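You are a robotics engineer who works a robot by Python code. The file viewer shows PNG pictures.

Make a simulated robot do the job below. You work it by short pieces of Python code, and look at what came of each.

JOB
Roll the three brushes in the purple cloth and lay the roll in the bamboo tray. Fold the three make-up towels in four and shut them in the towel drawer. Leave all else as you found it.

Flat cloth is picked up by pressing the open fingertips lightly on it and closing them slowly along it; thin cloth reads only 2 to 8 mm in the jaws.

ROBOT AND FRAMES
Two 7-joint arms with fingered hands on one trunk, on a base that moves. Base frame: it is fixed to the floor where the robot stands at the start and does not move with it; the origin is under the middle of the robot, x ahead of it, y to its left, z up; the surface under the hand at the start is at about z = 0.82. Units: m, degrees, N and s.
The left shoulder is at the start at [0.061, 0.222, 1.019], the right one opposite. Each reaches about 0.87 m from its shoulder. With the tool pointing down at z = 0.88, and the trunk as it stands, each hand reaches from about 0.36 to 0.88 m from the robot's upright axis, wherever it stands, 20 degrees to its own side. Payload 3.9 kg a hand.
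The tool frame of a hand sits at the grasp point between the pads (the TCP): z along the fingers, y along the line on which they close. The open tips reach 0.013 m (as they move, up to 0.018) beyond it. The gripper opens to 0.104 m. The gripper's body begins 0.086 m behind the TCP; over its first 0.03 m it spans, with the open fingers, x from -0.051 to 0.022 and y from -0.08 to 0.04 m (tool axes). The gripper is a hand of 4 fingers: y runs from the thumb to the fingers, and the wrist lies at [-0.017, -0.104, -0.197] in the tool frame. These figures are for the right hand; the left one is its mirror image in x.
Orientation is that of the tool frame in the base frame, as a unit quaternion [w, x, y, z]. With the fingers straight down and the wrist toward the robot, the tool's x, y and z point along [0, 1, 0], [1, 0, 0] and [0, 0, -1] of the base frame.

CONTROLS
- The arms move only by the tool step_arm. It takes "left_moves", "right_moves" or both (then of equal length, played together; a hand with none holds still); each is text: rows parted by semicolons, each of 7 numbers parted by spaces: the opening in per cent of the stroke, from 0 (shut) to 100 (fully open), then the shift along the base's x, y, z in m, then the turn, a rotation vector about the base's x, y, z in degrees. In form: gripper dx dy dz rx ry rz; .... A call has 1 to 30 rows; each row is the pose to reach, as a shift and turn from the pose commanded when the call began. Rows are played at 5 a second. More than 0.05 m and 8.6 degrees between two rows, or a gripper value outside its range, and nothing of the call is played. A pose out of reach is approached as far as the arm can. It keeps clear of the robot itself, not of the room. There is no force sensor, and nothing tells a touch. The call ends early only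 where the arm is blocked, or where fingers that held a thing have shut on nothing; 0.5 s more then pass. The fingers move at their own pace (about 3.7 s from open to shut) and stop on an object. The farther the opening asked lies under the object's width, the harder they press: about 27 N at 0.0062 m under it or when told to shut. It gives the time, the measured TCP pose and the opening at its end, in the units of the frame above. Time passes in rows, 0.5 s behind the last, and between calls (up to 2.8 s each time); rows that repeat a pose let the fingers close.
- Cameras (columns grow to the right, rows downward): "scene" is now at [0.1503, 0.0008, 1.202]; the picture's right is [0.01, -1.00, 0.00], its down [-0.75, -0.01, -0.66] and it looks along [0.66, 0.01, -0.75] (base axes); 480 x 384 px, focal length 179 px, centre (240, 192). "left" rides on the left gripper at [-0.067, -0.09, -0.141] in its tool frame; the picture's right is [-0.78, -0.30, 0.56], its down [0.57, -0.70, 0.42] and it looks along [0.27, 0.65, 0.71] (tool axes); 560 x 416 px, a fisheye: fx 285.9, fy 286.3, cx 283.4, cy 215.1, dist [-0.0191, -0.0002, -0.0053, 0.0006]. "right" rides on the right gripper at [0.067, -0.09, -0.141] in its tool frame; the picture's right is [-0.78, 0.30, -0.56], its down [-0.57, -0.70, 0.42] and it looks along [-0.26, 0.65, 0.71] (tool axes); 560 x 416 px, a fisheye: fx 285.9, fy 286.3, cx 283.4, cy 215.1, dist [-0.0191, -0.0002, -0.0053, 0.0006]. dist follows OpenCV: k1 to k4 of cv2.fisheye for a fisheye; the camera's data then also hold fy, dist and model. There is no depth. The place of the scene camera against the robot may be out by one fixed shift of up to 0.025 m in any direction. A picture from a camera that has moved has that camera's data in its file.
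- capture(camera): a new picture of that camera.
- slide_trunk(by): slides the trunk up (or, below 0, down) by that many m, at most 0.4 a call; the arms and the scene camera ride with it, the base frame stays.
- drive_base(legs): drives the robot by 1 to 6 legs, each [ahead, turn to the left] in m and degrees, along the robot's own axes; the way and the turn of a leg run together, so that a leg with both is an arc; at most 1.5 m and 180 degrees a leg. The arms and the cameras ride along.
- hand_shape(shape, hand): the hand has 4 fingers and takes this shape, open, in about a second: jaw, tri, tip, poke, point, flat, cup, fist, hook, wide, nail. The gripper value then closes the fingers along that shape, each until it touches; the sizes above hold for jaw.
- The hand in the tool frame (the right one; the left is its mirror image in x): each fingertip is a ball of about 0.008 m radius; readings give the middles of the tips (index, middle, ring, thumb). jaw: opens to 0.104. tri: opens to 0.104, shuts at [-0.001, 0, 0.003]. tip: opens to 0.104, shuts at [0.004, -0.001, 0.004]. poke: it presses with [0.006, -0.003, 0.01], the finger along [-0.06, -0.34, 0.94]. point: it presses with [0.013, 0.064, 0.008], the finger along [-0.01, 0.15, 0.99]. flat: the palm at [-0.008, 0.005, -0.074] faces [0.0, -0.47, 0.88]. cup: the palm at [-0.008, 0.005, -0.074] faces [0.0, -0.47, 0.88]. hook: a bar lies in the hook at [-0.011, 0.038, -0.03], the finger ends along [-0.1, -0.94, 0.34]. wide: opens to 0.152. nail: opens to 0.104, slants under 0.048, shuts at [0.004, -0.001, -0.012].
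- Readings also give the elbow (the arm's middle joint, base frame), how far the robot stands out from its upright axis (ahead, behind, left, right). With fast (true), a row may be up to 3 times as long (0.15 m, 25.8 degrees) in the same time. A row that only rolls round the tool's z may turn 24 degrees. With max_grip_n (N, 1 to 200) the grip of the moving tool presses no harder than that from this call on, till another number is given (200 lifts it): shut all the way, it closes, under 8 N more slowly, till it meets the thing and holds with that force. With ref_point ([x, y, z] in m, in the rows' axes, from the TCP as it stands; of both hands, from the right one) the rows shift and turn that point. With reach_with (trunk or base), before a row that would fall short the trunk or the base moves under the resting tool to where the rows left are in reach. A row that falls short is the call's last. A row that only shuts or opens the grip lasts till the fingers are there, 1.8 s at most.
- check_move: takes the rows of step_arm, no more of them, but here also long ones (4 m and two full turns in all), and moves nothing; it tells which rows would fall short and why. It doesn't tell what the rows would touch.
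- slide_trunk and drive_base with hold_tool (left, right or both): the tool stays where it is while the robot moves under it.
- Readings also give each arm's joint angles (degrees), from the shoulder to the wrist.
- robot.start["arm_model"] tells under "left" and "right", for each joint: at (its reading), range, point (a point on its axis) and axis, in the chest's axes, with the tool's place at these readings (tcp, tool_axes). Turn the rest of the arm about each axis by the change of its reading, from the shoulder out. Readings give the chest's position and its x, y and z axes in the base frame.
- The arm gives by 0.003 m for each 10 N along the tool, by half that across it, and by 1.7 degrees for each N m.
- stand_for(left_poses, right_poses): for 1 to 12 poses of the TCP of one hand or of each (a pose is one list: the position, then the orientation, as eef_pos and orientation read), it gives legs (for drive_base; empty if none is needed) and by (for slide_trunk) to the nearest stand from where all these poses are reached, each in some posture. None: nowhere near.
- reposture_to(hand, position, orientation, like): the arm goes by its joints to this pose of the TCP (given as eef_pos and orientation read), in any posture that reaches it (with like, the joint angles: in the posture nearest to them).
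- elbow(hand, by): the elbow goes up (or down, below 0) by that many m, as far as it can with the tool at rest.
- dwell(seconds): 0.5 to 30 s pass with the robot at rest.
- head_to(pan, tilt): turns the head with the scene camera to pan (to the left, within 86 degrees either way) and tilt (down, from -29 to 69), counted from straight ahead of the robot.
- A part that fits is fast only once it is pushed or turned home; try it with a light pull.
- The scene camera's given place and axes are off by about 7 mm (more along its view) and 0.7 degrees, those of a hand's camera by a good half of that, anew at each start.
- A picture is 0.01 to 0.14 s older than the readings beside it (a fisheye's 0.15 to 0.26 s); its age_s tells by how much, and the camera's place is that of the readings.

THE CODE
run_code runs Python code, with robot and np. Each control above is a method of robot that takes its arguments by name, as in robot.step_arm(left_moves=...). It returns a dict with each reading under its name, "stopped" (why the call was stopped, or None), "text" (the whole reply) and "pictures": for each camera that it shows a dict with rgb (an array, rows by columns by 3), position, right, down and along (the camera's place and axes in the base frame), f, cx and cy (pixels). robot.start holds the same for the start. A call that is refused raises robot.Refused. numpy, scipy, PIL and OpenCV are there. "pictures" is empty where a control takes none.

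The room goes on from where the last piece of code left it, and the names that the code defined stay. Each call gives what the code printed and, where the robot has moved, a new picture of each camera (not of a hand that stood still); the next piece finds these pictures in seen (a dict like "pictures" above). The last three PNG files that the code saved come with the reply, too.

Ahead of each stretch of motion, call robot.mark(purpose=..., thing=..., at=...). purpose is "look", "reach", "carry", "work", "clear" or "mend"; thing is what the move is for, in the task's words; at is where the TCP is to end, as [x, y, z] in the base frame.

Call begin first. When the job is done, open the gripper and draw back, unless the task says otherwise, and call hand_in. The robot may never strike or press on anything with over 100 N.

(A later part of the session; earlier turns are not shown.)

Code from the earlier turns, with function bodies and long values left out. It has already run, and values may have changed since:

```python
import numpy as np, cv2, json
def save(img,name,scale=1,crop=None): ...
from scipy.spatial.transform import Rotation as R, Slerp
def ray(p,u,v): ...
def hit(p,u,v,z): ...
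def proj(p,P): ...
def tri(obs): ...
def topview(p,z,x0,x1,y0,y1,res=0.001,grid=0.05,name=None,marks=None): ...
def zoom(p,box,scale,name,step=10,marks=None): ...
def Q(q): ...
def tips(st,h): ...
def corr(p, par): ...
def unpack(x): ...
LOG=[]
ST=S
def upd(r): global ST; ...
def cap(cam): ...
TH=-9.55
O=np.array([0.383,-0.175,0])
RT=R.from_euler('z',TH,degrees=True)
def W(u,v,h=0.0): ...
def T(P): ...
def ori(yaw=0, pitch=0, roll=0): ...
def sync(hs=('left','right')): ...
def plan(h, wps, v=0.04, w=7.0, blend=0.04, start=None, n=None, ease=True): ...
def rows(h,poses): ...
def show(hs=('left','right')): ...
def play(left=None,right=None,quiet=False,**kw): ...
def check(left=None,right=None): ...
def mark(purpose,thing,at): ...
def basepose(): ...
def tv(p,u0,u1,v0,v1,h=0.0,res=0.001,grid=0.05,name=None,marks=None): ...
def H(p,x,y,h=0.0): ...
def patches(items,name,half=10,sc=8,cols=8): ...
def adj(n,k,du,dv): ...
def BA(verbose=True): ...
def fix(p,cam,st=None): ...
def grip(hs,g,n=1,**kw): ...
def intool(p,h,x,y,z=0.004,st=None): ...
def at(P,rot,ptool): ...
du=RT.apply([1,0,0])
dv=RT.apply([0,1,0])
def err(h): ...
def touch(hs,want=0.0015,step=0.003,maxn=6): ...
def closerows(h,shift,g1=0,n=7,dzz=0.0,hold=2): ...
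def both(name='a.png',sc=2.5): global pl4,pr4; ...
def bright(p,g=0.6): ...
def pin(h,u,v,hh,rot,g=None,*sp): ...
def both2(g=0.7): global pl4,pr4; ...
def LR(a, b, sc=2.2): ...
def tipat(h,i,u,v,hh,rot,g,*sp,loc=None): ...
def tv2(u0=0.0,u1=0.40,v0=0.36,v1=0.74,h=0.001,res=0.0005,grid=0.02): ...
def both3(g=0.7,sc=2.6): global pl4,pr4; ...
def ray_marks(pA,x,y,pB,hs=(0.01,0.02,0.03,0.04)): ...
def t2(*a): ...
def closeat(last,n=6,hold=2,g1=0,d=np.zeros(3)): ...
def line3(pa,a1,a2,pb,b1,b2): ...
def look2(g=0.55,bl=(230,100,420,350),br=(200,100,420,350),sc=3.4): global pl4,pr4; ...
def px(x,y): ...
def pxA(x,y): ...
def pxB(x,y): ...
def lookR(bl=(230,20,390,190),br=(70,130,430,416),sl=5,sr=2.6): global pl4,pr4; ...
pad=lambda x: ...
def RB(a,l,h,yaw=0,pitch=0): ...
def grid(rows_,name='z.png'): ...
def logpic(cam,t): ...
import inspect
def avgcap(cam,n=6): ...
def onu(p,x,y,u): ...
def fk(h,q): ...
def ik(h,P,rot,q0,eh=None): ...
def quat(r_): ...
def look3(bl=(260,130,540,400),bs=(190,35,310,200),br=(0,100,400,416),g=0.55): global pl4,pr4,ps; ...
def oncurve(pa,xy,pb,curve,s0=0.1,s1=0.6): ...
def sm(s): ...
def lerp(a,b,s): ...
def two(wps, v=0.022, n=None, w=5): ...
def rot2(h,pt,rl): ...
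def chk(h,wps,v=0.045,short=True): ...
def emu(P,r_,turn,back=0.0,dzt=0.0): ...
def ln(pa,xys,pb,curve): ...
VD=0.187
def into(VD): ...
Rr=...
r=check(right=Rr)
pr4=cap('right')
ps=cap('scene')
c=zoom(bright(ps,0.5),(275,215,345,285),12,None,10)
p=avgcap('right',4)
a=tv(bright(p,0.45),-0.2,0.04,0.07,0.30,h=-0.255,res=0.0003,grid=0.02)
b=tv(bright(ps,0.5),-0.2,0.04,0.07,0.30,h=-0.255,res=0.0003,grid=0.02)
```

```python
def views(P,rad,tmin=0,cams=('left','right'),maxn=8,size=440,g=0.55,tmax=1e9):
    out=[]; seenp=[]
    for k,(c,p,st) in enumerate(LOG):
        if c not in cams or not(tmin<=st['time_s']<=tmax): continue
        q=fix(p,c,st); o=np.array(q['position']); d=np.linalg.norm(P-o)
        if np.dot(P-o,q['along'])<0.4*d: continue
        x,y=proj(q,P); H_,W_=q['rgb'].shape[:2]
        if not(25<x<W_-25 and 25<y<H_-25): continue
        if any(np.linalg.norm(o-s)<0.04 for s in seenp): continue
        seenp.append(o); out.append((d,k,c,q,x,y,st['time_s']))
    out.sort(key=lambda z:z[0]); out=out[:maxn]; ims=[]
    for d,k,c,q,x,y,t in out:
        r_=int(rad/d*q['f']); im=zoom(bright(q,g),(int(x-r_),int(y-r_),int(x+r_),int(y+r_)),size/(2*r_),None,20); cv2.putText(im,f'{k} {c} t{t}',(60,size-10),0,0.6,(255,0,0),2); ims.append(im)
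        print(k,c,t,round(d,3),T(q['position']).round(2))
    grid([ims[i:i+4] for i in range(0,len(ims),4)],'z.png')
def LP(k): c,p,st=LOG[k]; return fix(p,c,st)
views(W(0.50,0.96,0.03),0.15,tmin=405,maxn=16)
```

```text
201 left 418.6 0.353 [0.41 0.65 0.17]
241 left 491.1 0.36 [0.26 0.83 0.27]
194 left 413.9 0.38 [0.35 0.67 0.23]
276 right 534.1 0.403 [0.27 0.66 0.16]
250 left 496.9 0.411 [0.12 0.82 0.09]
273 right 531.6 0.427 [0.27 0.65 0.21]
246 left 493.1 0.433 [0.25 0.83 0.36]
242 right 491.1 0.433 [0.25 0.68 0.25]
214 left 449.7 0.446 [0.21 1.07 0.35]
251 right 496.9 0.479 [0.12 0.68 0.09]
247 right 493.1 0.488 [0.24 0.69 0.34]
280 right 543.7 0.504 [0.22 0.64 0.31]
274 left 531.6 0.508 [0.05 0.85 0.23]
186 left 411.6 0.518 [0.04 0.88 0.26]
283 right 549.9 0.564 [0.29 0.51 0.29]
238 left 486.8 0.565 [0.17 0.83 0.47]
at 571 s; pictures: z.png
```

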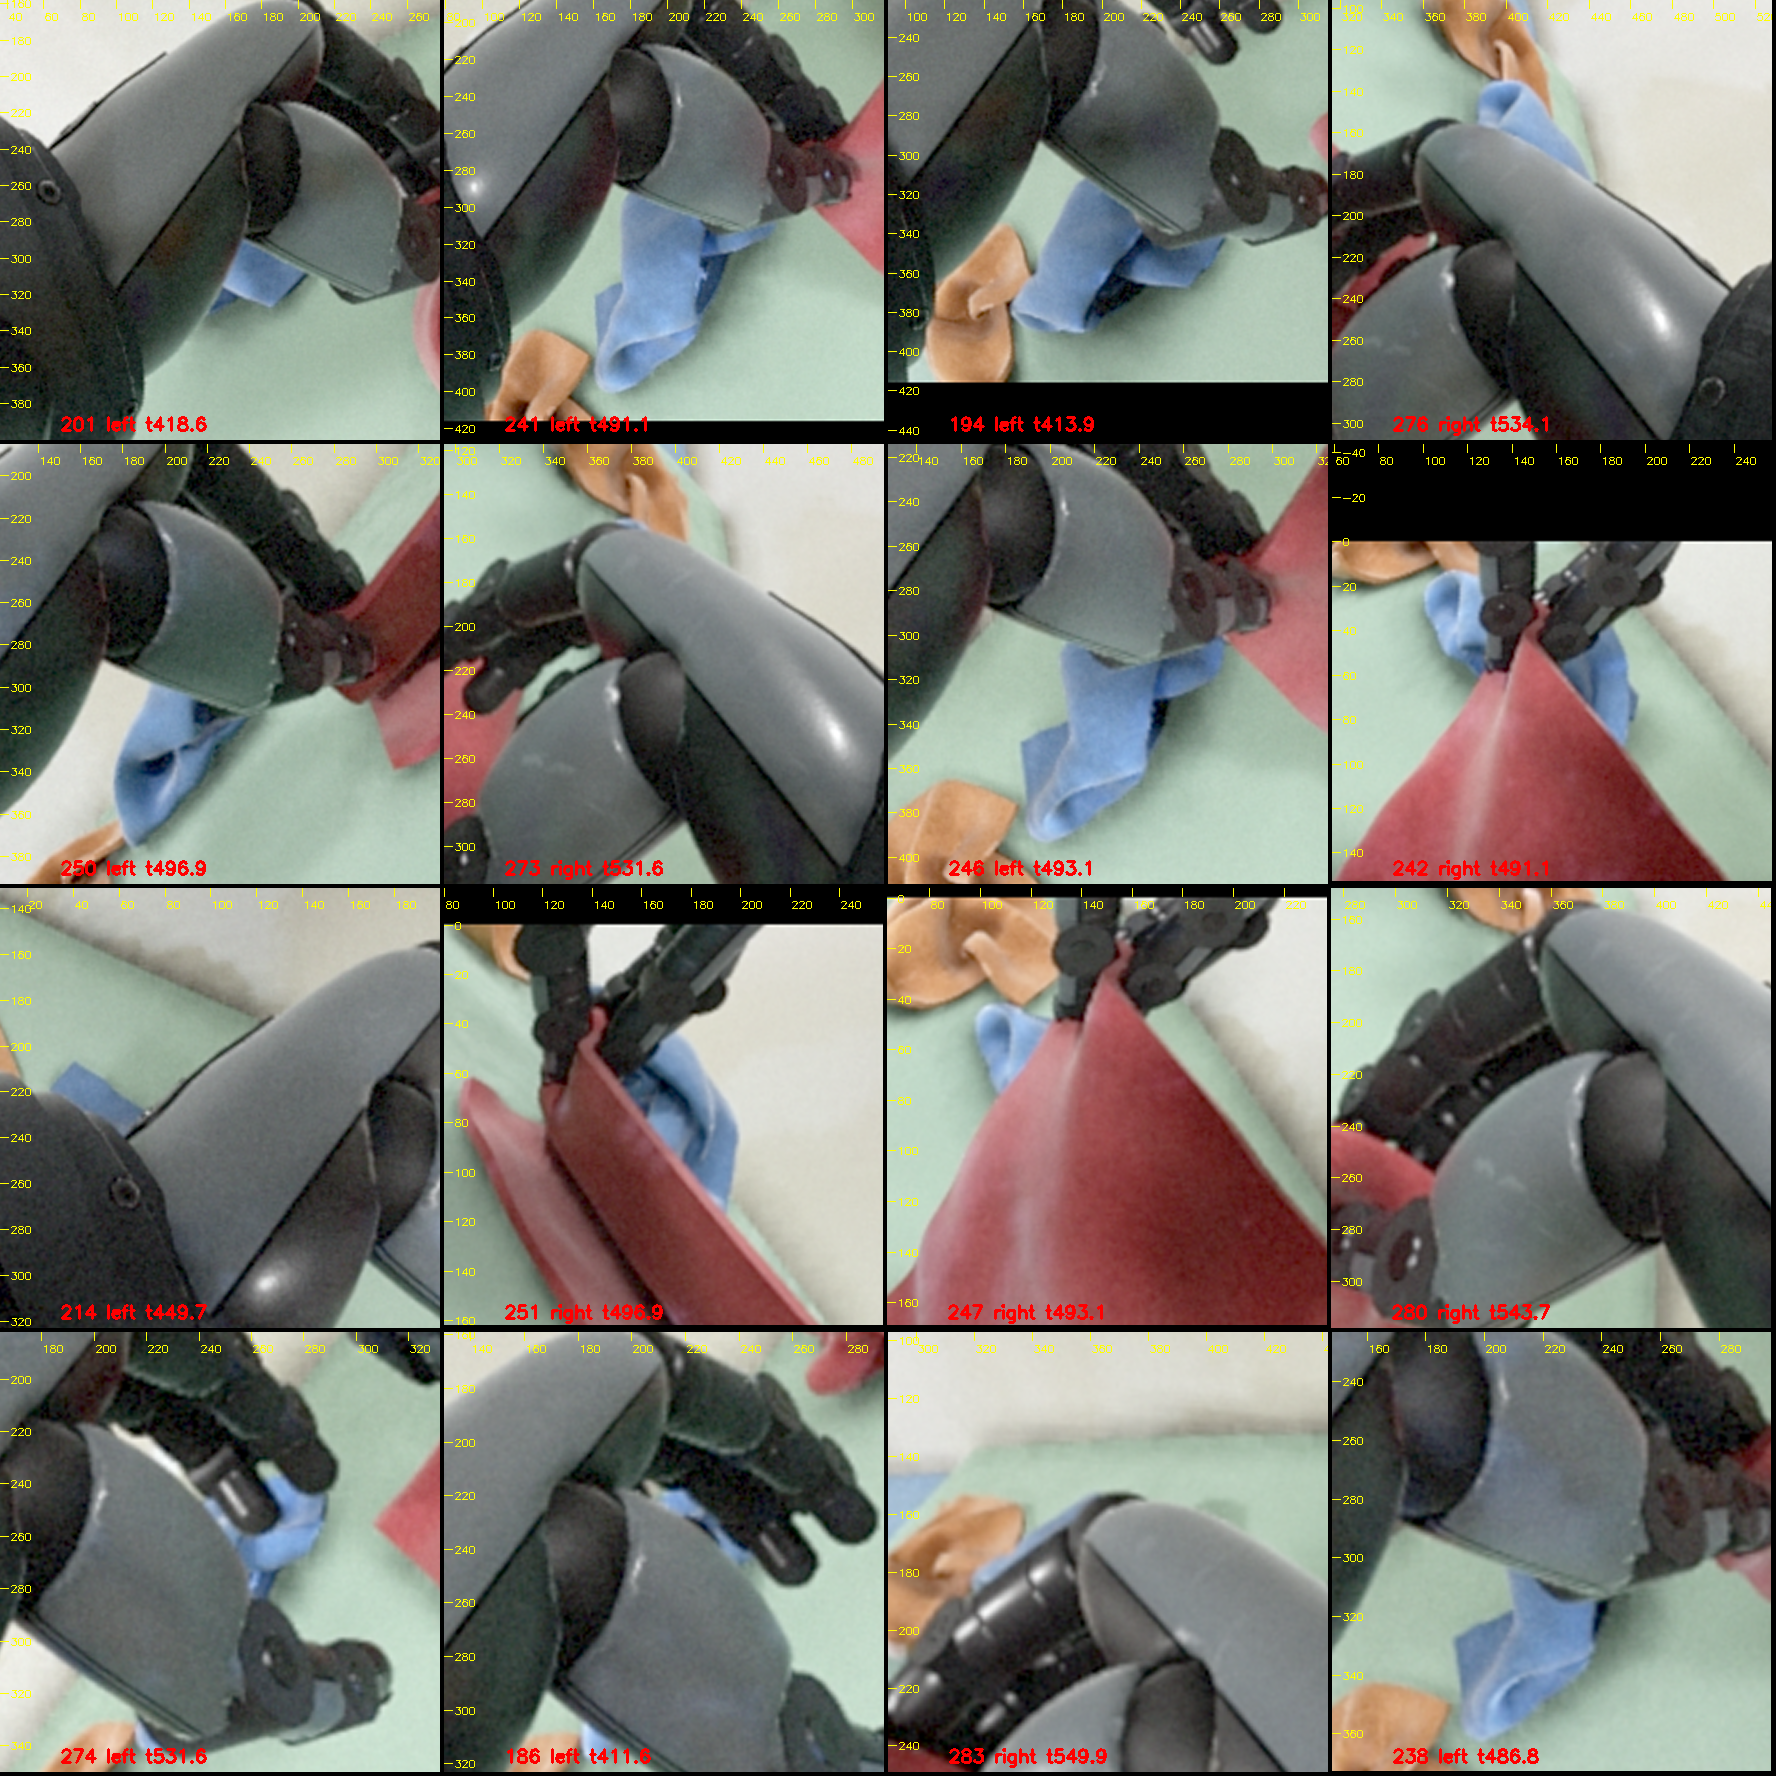

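```python
def views(P,rad,mask,tmin=0,maxn=6,size=590,g=0.6,ncol=3,cams=('left','right')):
    out=[]; seenp=[]
    for k,(c,p,st) in enumerate(LOG):
        if c not in cams or st['time_s']<tmin: continue
        q=fix(p,c,st); o=np.array(q['position']); d=np.linalg.norm(P-o)
        if np.dot(P-o,q['along'])<0.4*d: continue
        x,y=proj(q,P); H_,W_=q['rgb'].shape[:2]
        if not(10<x<W_-10 and 10<y<H_-10): continue
        if any(np.linalg.norm(o-s)<0.02 for s in seenp): continue
        seenp.append(o); r_=int(rad/d*q['f'])
        cr=q['rgb'][max(0,int(y-r_)):int(y+r_),max(0,int(x-r_)):int(x+r_)].astype(float)
        out.append((-mask(cr).sum()*d,d,k,c,q,x,y,st['time_s'],r_))
    out.sort(key=lambda z:z[0]); out=out[:maxn]; ims=[]
    for s,d,k,c,q,x,y,t,r_ in out:
        im=zoom(bright(q,g),(int(x-r_),int(y-r_),int(x-r_)+2*r_,int(y-r_)+2*r_),size/(2*r_),None,10 if r_<75 else 20); cv2.putText(im,f'{k} {c} t{t}',(60,size-10),0,0.6,(255,0,0),2); ims.append(im)
        print(k,c,t,round(d,3),T(q['position']).round(2))
    grid([ims[i:i+ncol] for i in range(0,len(ims),ncol)],'z.png')
isblue=lambda a:(a[...,2]>a[...,1]*1.25)&(a[...,2]>a[...,0]*1.6)&(a[...,2]>50)
isorange=lambda a:(a[...,0]>a[...,1]*1.3)&(a[...,1]>a[...,2]*1.25)&(a[...,0]>70)
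views(W(0.50,0.97,0.03),0.135,isblue,tmin=380,maxn=9)
```

```text
241 left 491.1 0.364 [0.26 0.83 0.27]
246 left 493.1 0.436 [0.25 0.83 0.36]
215 right 449.7 0.72 [0.17 0.67 0.6 ]
257 right 503.1 0.6 [0.04 0.63 0.23]
194 left 413.9 0.388 [0.35 0.67 0.23]
187 right 411.6 0.683 [0.03 0.54 0.27]
227 right 471.6 0.671 [0.22 0.52 0.44]
238 left 486.8 0.567 [0.17 0.83 0.47]
250 left 496.9 0.415 [0.12 0.82 0.09]
at 571 s; pictures: z.png
```

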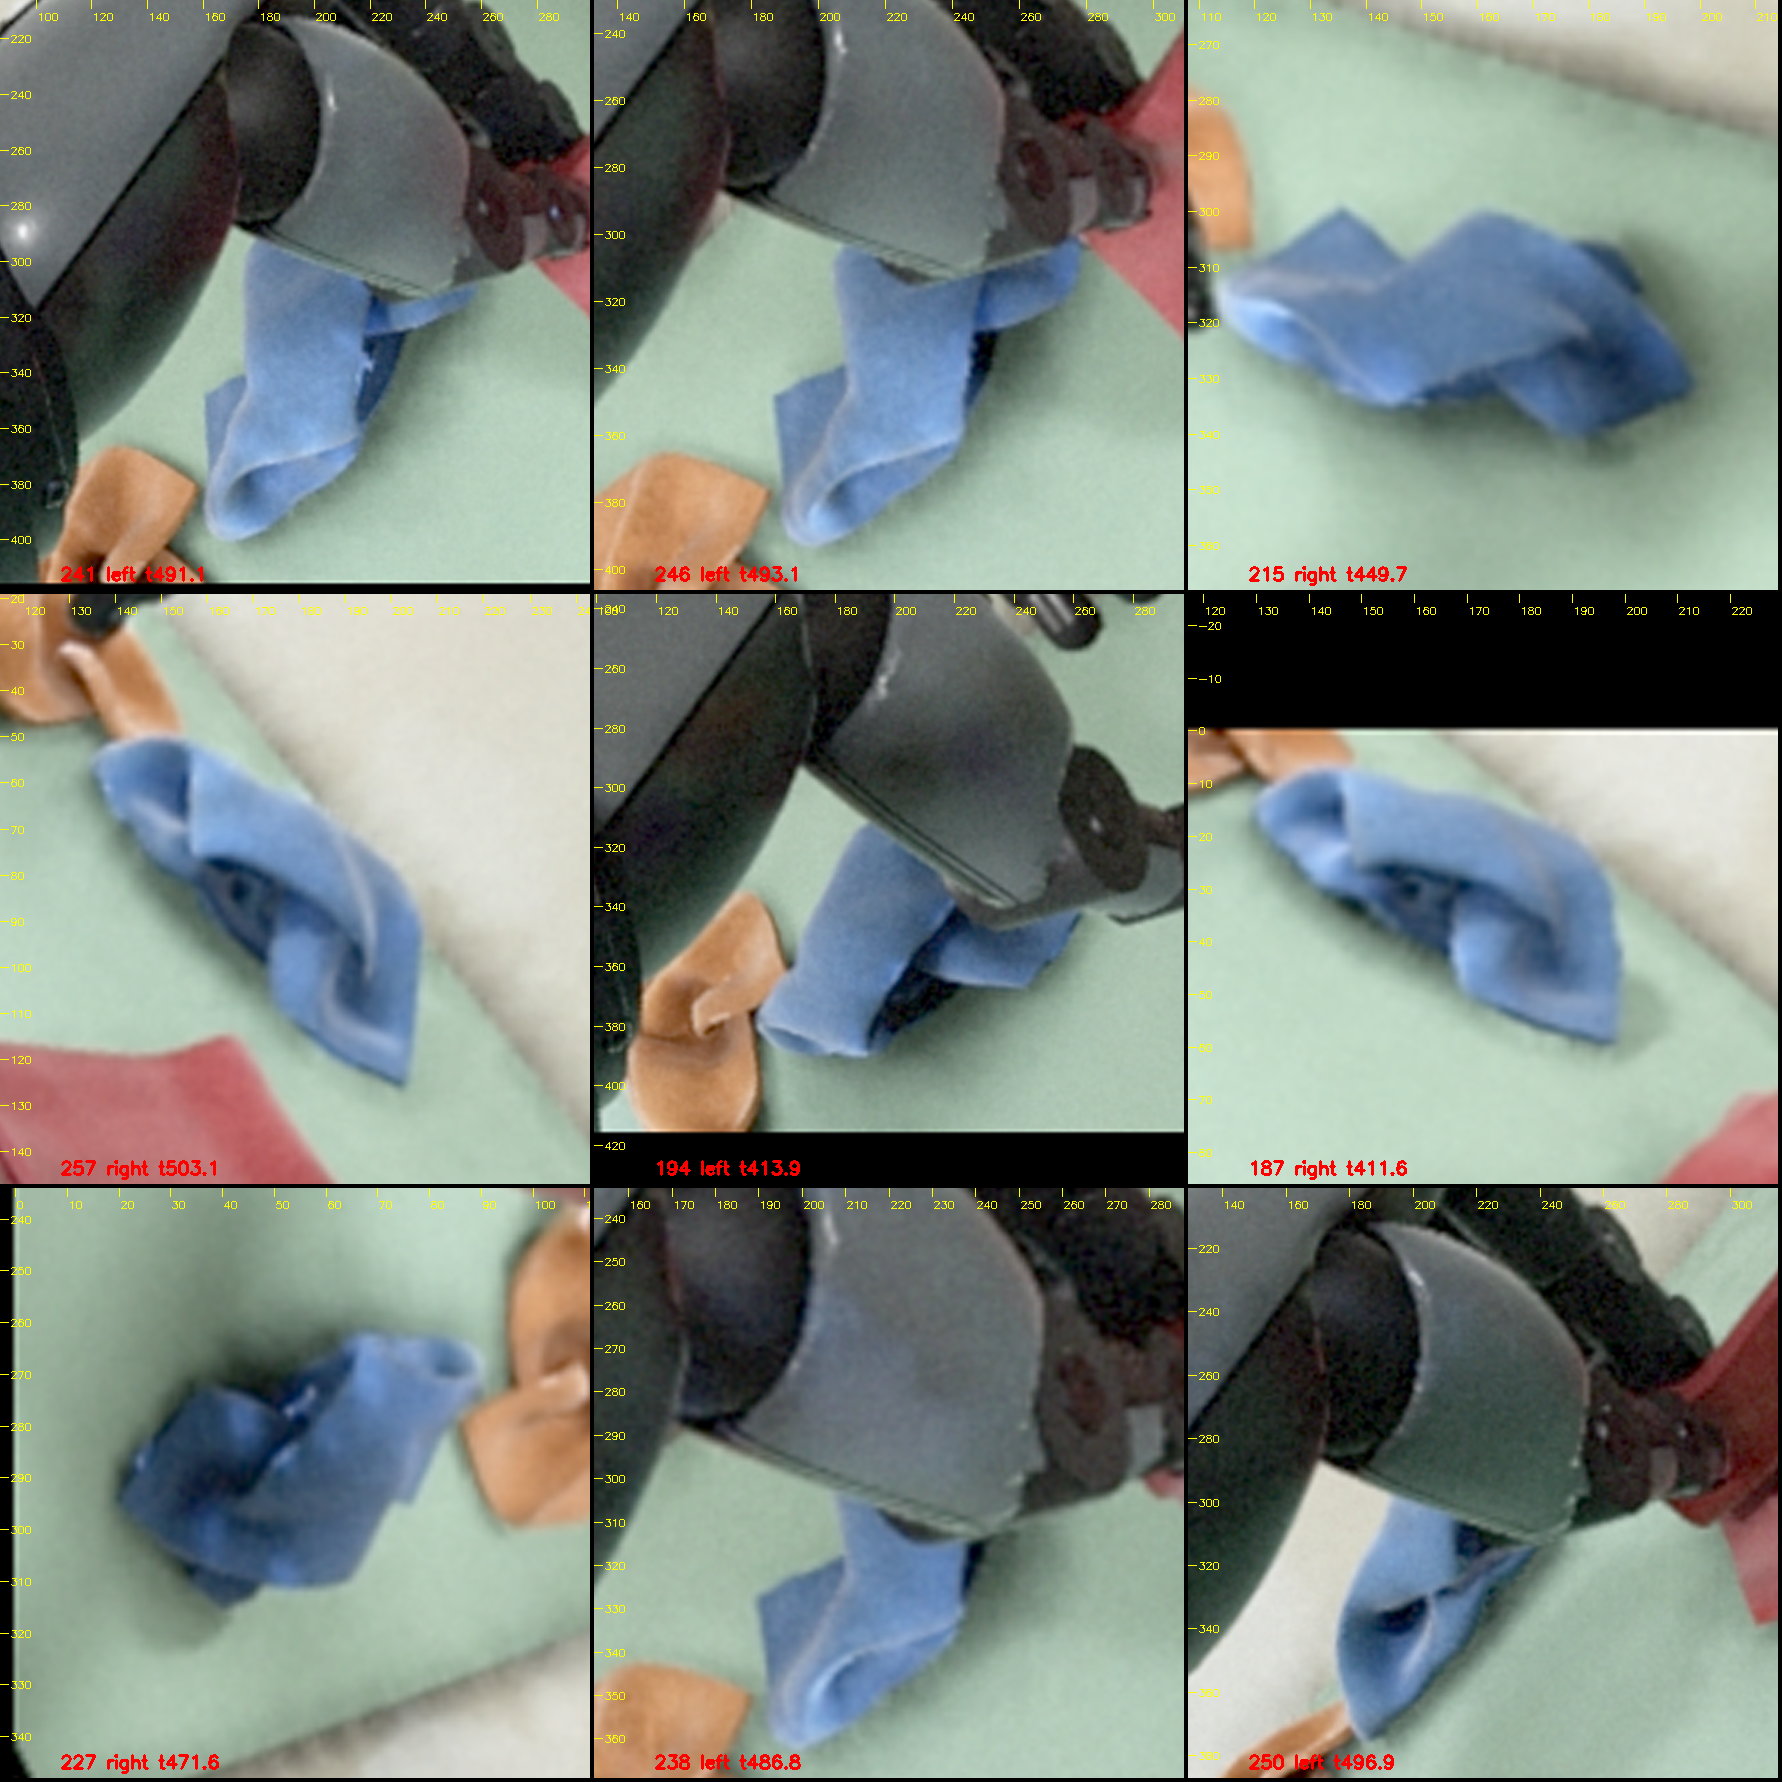

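```python
A,B,C,D_,E=LP(215),LP(257),LP(187),LP(227),LP(194)
print('tip',t2((A,198,331),(B,203,126),(C,198,59),(D_,20,294)))
print('near edge bend',t2((A,176,340),(B,174,107),(E,245,367),(D_,38,272)))
nearA=[(198,331),(187,336),(176,340),(168,335),(162,329)]
for xy in [(196,122.5),(188,118),(180,112),(174,105),(174,97)]: print('near',*[np.round(x,3) for x in oncurve(B,xy,A,nearA,0.3,0.9)])
farA=[(198,331),(192,321),(184,313),(175,307),(165,301)]
for xy in [(204,115),(205.5,104),(206,93),(203,83),(195,74)]: print('far',*[np.round(x,3) for x in oncurve(B,xy,A,farA,0.3,0.9)])
print('far-left corner',t2((A,136,299.5),(LP(241),161,348),(LP(246),189,348)))
print('left lobe',t2((A,113,316),(LP(241),168,400),(B,135,56)))
a=tv(bright(A,0.6),0.40,0.62,0.82,1.12,h=0.02,res=0.0004,grid=0.02); b=tv(bright(D_,0.6),0.40,0.62,0.82,1.12,h=0.02,res=0.0004,grid=0.02); grid([[a,b]],'t0.png')
```

```text
tip (array([0.5023, 0.8694, 0.0154]), array([[ 2.1,  0.1],
       [-1.9, -3.1],
       [-0.8, -1.3],
       [-2.4,  0.2]]))
near edge bend (array([0.4557, 0.913 , 0.0121]), array([[ 0. ,  1.1],
       [-0.5, -0.1],
       [-8.6, -3.3],
       [-3.6, -1.3]]))
near [0.503 0.879 0.007] 0.107
near [0.489 0.892 0.006] 0.125
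near [0.472 0.904 0.008] 0.078
near [0.458 0.916 0.014] 0.101
near [0.456 0.927 0.025] 0.101
far [0.494 0.872 0.034] 0.067
far [0.508 0.894 0.044] 0.087
far [0.513 0.912 0.057] 0.06
far [0.515 0.936 0.064] 0.073
far [0.522 0.971 0.061] 1.685
far-left corner (array([ 0.5396,  1.0817, -0.0131]), array([[ 1.2,  1.6],
       [ 0.2,  0.4],
       [-3.2, -0.1]]))
left lobe (array([0.4546, 1.0967, 0.0041]), array([[ 2.5,  1.7],
       [-4.4, -3. ],
       [-2.9, -1.5]]))
at 571 s; pictures: t0.png
```

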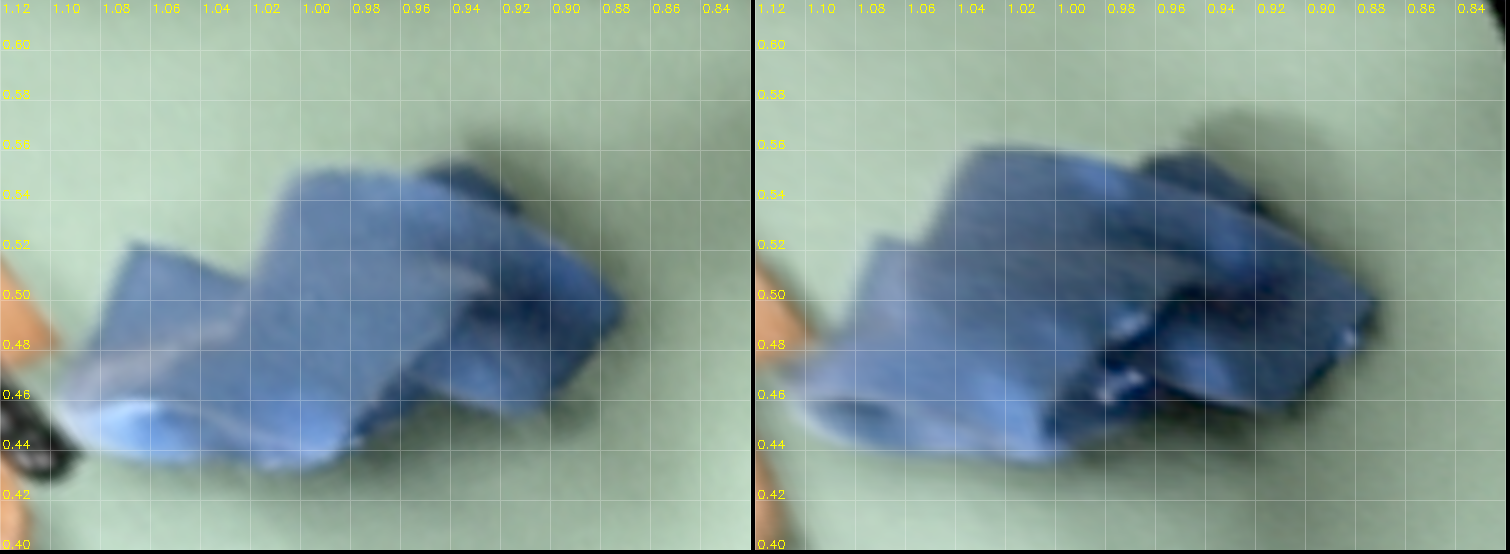

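```python
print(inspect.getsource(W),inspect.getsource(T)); print(TH,O,du,dv,RT.as_euler('xyz',degrees=True))
FR0=(TH,np.array(O).copy())
def setframe(turn):
    # table frame turned about the robot's axis by `turn` degrees
    global TH,O,RT,du,dv,FRAME
    c=np.array(ST['robot x, y, heading'][:2]); a=np.radians(turn); M=np.array([[np.cos(a),-np.sin(a)],[np.sin(a),np.cos(a)]])
    O=FR0[1].copy(); O[:2]=CAX+M@(FR0[1][:2]-CAX); TH=FR0[0]+turn
    RT=R.from_euler('z',TH,degrees=True); du=RT.apply([1,0,0]); dv=RT.apply([0,1,0]); FRAME=turn
CAX=np.array(ST['robot x, y, heading'][:2]); TURN=-30.6
p0=W(0.3,0.7,0.1); setframe(0); print(W(0.3,0.7,0.1)-p0)
```

```text
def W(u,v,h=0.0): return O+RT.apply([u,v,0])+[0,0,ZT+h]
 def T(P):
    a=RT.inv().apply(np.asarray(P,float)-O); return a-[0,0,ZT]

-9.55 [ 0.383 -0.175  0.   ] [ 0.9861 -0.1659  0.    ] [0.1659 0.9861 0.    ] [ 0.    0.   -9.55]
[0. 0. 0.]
at 571 s; pictures: none, as the robot has not moved
```

```python
setframe(TURN); PRW=(W(0.27,0.53,0.24),ori(18,0,80)); print(basepose()); setframe(0); print(T(PRW[0]))
L=plan('left',[(W(0.40,0.82,0.16),ori(-15,14,0),48),(W(0.505,0.955,0.125),ori(-2,6,0),48)],v=0.04)
Rr=plan('right',[(W(-0.10,0.21,0.08),ori(-5,8,15),45),(W(0.03,0.23,0.20),ori(-10,4,50),50),(PRW[0],PRW[1],55)],v=0.04)
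r=check(left=L,right=Rr)
if 'every row' in r['text']:
    mark('reach','blue make-up towel',W(0.52,0.955,0.045))
    play(left=L,right=Rr)
    pl4=cap('left'); pr4=cap('right'); ps=cap('scene')
    a=zoom(bright(pl4,0.6),(200,150,460,416),3.6,None,20); b=zoom(bright(pr4,0.6),(100,150,400,416),2.8,None,20); grid([[a,b]],'z.png')
```

```text
(np.float64(-0.31899678020306943), np.float64(0.7145889232521465), np.float64(0.02164333166553689))
[0.0935 0.2568 0.24  ]
check: every row is in reach
left fingertips at the last pose, as now bent (base frame): [[1.065, 0.668, 0.944], [1.069, 0.688, 0.943], [1.073, 0.709, 0.946], [1.011, 0.689, 0.938]]
right fingertips at the last pose, as now bent (base frame): [[0.545, 0.057, 1.067], [0.544, 0.054, 1.048], [0.542, 0.046, 1.028], [0.492, 0.076, 1.059]]
left uvh [0.5044 0.9543 0.125 ] err mm [-0.6 -0.7  0. ] deg 0.3 gap 0.0489 q [9.4, 71.0, -11.2, 82.5, 47.3, -49.4, 37.6] elbow [0.044 1.073 0.318]
    tips [[-0.0097, 0.0325, 0.0033], [0.0114, 0.0331, 0.0047], [0.0328, 0.033, -0.0004], [0.0001, -0.033, 0.0023]]  tip h mm [125.  123.6 128.6 119.4]
right uvh [0.0932 0.2562 0.2402] err mm [-0.3 -0.6  0.2] deg 0.2 gap 0.0554 q [48.3, 73.7, -74.5, 82.5, 10.2, 52.6, 143.3] elbow [-0.363  0.194  0.373]
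    tips [[0.0102, 0.0365, 0.0039], [-0.0111, 0.0353, 0.004], [-0.0326, 0.0364, -0.0002], [-0.0007, -0.0371, 0.0031]]  tip h mm [249.5 228.5 208.1 239. ]
t 573.9 chest [-0.319  0.716  0.41 ] 1.2294
at 574 s; pictures: scene, right, left, z.png
```

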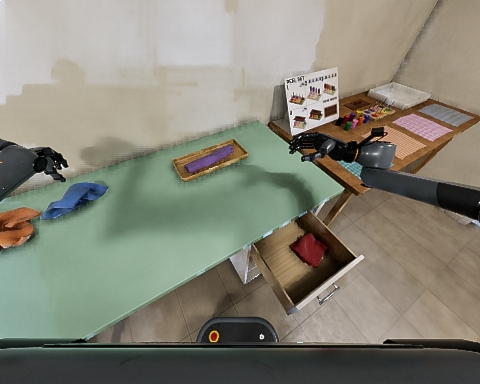

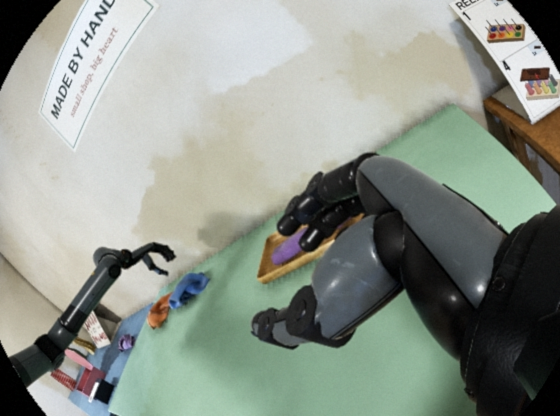

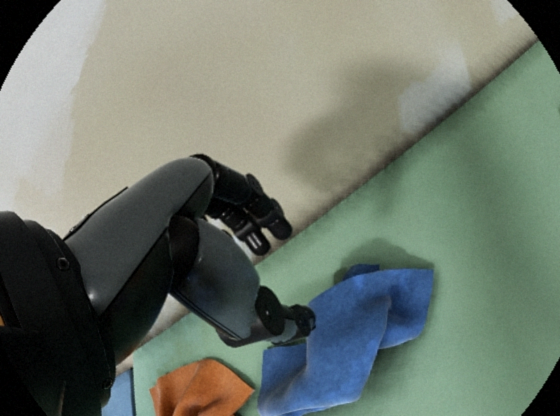

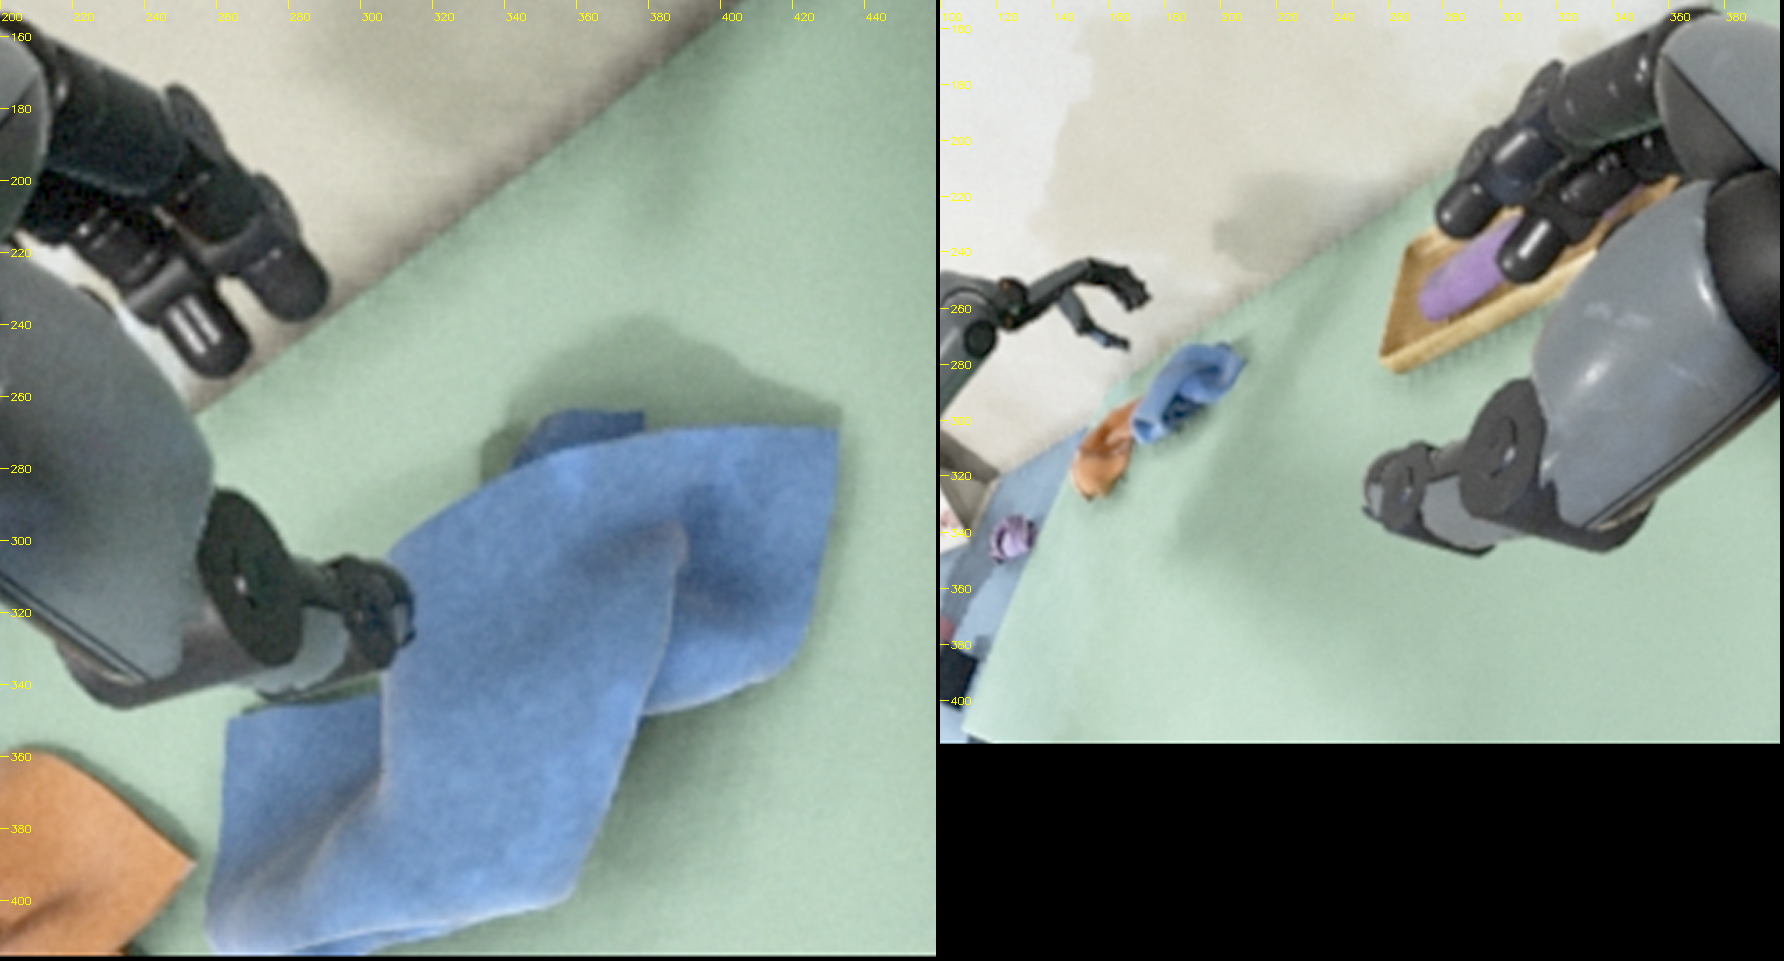

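```python
plB=pl4
farA=[(198,331),(192,321),(184,313),(175,306),(168,301),(161,300),(155,303)]
farB=[(203,126),(205,110),(206,93),(204,84),(197,76),(190,70),(184,64),(175,60)]
farS=None
for xy in [(432,269),(410,269),(385,270),(360,275),(335,285),(310,302)]:
    print(xy,*[np.round(x,3) for x in oncurve(plB,xy,B,farB,0.1,0.4)],*[np.round(x,3) for x in oncurve(plB,xy,A,farA,0.1,0.4)])
print('ridge end',t2((plB,390,297),(B,196,103),(A,179,322)))
print('ridge near',t2((plB,358,399),(B,157,75),(LP(241),215,362)))
zoom(bright(ps,0.6),(30,140,120,230),10,'z.png',10)
```

```text
(432, 269) [0.481 0.873 0.049] 0.192 [0.49  0.871 0.027] 1.751
(410, 269) [0.49  0.887 0.054] 0.187 [ 0.518  0.887 -0.008] 0.052
(385, 270) [0.498 0.903 0.062] 0.197 [ 0.542  0.91  -0.024] 0.069
(360, 275) [0.505 0.922 0.066] 0.117 [ 0.581  0.945 -0.071] 0.034
(335, 285) [0.511 0.943 0.066] 0.036 [0.447 0.912 0.175] 0.002
(310, 302) [0.512 0.97  0.062] 0.173 [0.476 0.944 0.124] 0.026
ridge end (array([0.4932, 0.9122, 0.0358]), array([[-1.5, -5.9],
       [-2.6, -3.2],
       [ 2.2,  1.8]]))
ridge near (array([0.4233, 0.971 , 0.0375]), array([[ 2.7, -0.8],
       [-1.4, -0.3],
       [-2.1, -1.7]]))
at 574 s; pictures: z.png
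```

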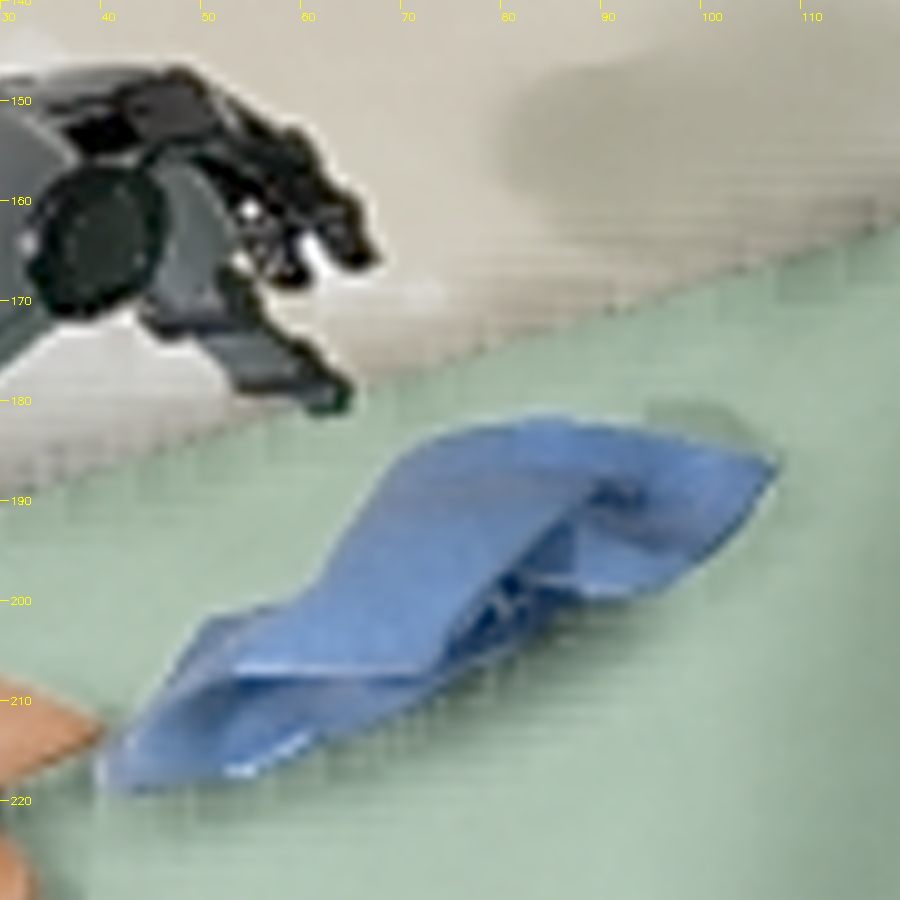

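```python
rot=ori(-6,2)
L=plan('left',[(W(0.514,0.948,0.075),rot,48),(W(0.514,0.948,0.036),rot,48,0.02)],v=0.03)
L+=closeat(L[-1],n=7,hold=2,d=-du*0.008)
mark('reach','blue make-up towel',L[-1][0])
play(left=L,max_grip_n=22)
pl4=cap('left'); ps=cap('scene')
a=zoom(bright(pl4,0.6),(180,130,480,416),3.2,None,20); b=zoom(bright(ps,0.6),(30,140,120,230),9,None,10); grid([[a,b]],'z.png')
```

```text
left uvh [0.5063 0.9479 0.0372] err mm [ 0.3 -0.1  1.2] deg 0.2 gap 0.0 q [15.3, 62.8, -18.3, 70.0, 49.0, -43.5, 27.7] elbow [0.056 1.041 0.285]
    tips [[-0.0071, 0.0082, 0.0057], [0.011, 0.0061, 0.0056], [0.0292, 0.0017, 0.0005], [0.0012, -0.0144, 0.0043]]  tip h mm [31.8 31.8 36.7 32.4]
t 577.4 chest [-0.319  0.716  0.41 ] 1.2294
at 578 s; pictures: scene, left, z.png
```

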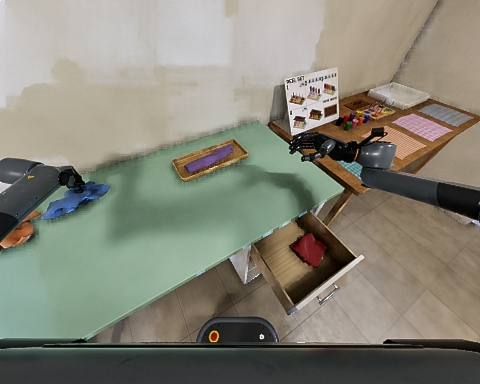

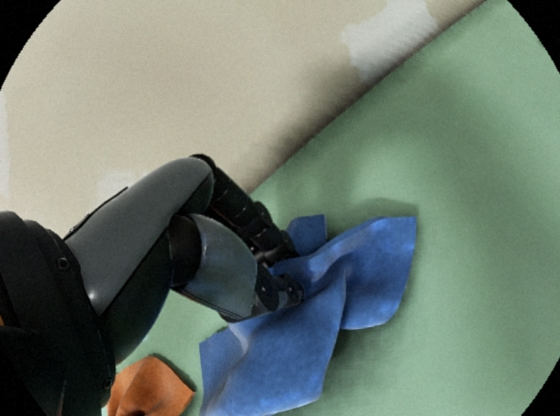

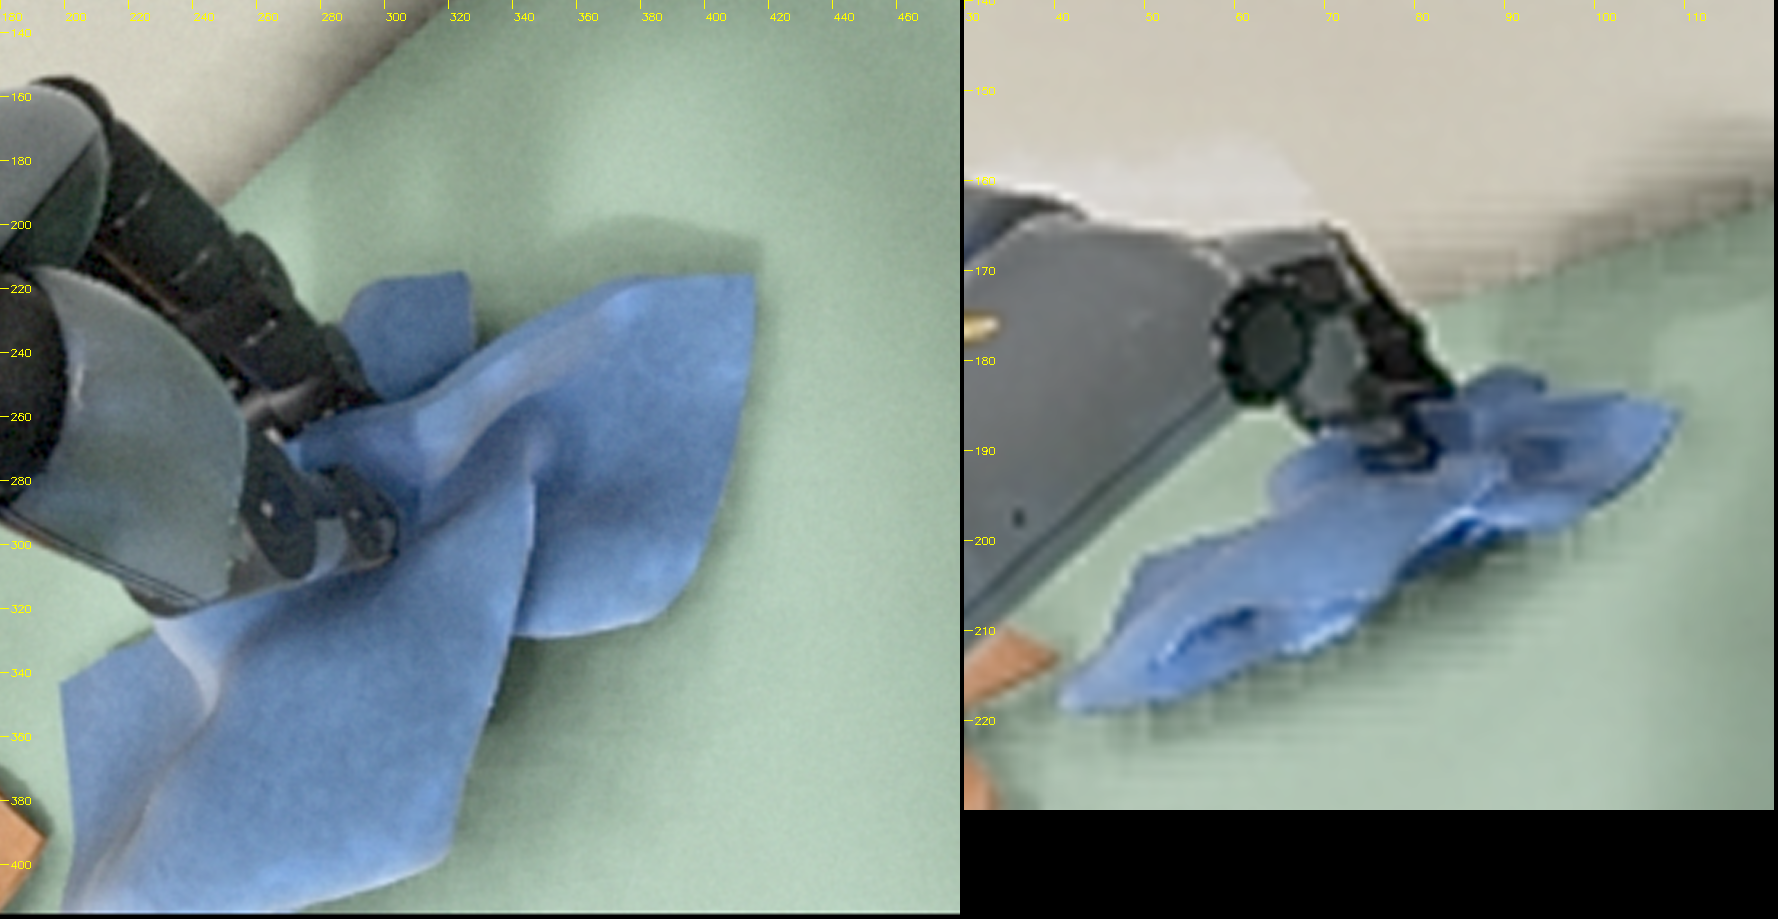

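```python
w1=(W(0.48,0.93,0.16),ori(-12,6,-5),0,0.03); w2=(W(0.40,0.80,0.38),ori(-30,12,-25),0)
setframe(TURN)
L=plan('left',[w1,w2,(W(0.27,0.76,0.49),ori(-12,15,-42),0,0.03)],v=0.04)
r=check(left=L)
if 'every row' in r['text']:
    mark('carry','blue make-up towel',L[-1][0])
    play(left=L)
```

```text
check: every row is in reach
left fingertips at the last pose, as now bent (base frame): [[0.664, 0.229, 1.312], [0.675, 0.236, 1.299], [0.683, 0.25, 1.289], [0.656, 0.244, 1.303]]
left uvh [0.2694 0.7595 0.4901] err mm [-0.6 -0.5  0.1] deg 0.2 gap 0.0 q [62.3, 62.8, -28.6, 119.7, 70.7, -62.6, 78.2] elbow [-0.031  1.145  0.407]
    tips [[-0.0071, 0.0049, 0.0044], [0.0115, 0.0058, 0.0051], [0.0293, -0.0008, 0.001], [0.0004, -0.0099, 0.004]]  tip h mm [492.6 479.8 469.6 485.1]
t 583.8 chest [-0.319  0.715  0.41 ] 1.2291
at 584 s; pictures: scene, left
```

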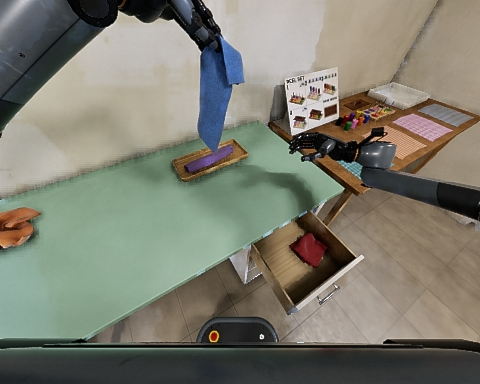

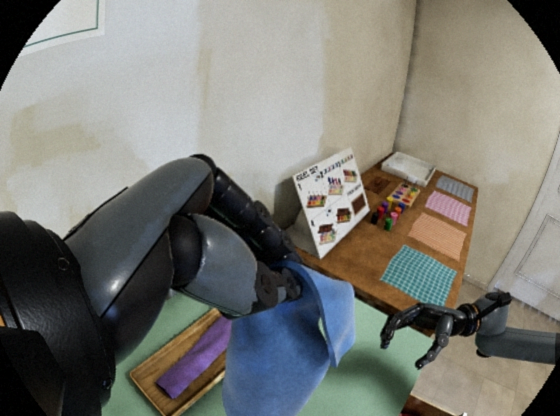

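```python
look3(bl=(180,200,420,416),bs=(180,10,300,190),br=(20,100,340,400))
```

```text
at 586 s; pictures: z.png
```

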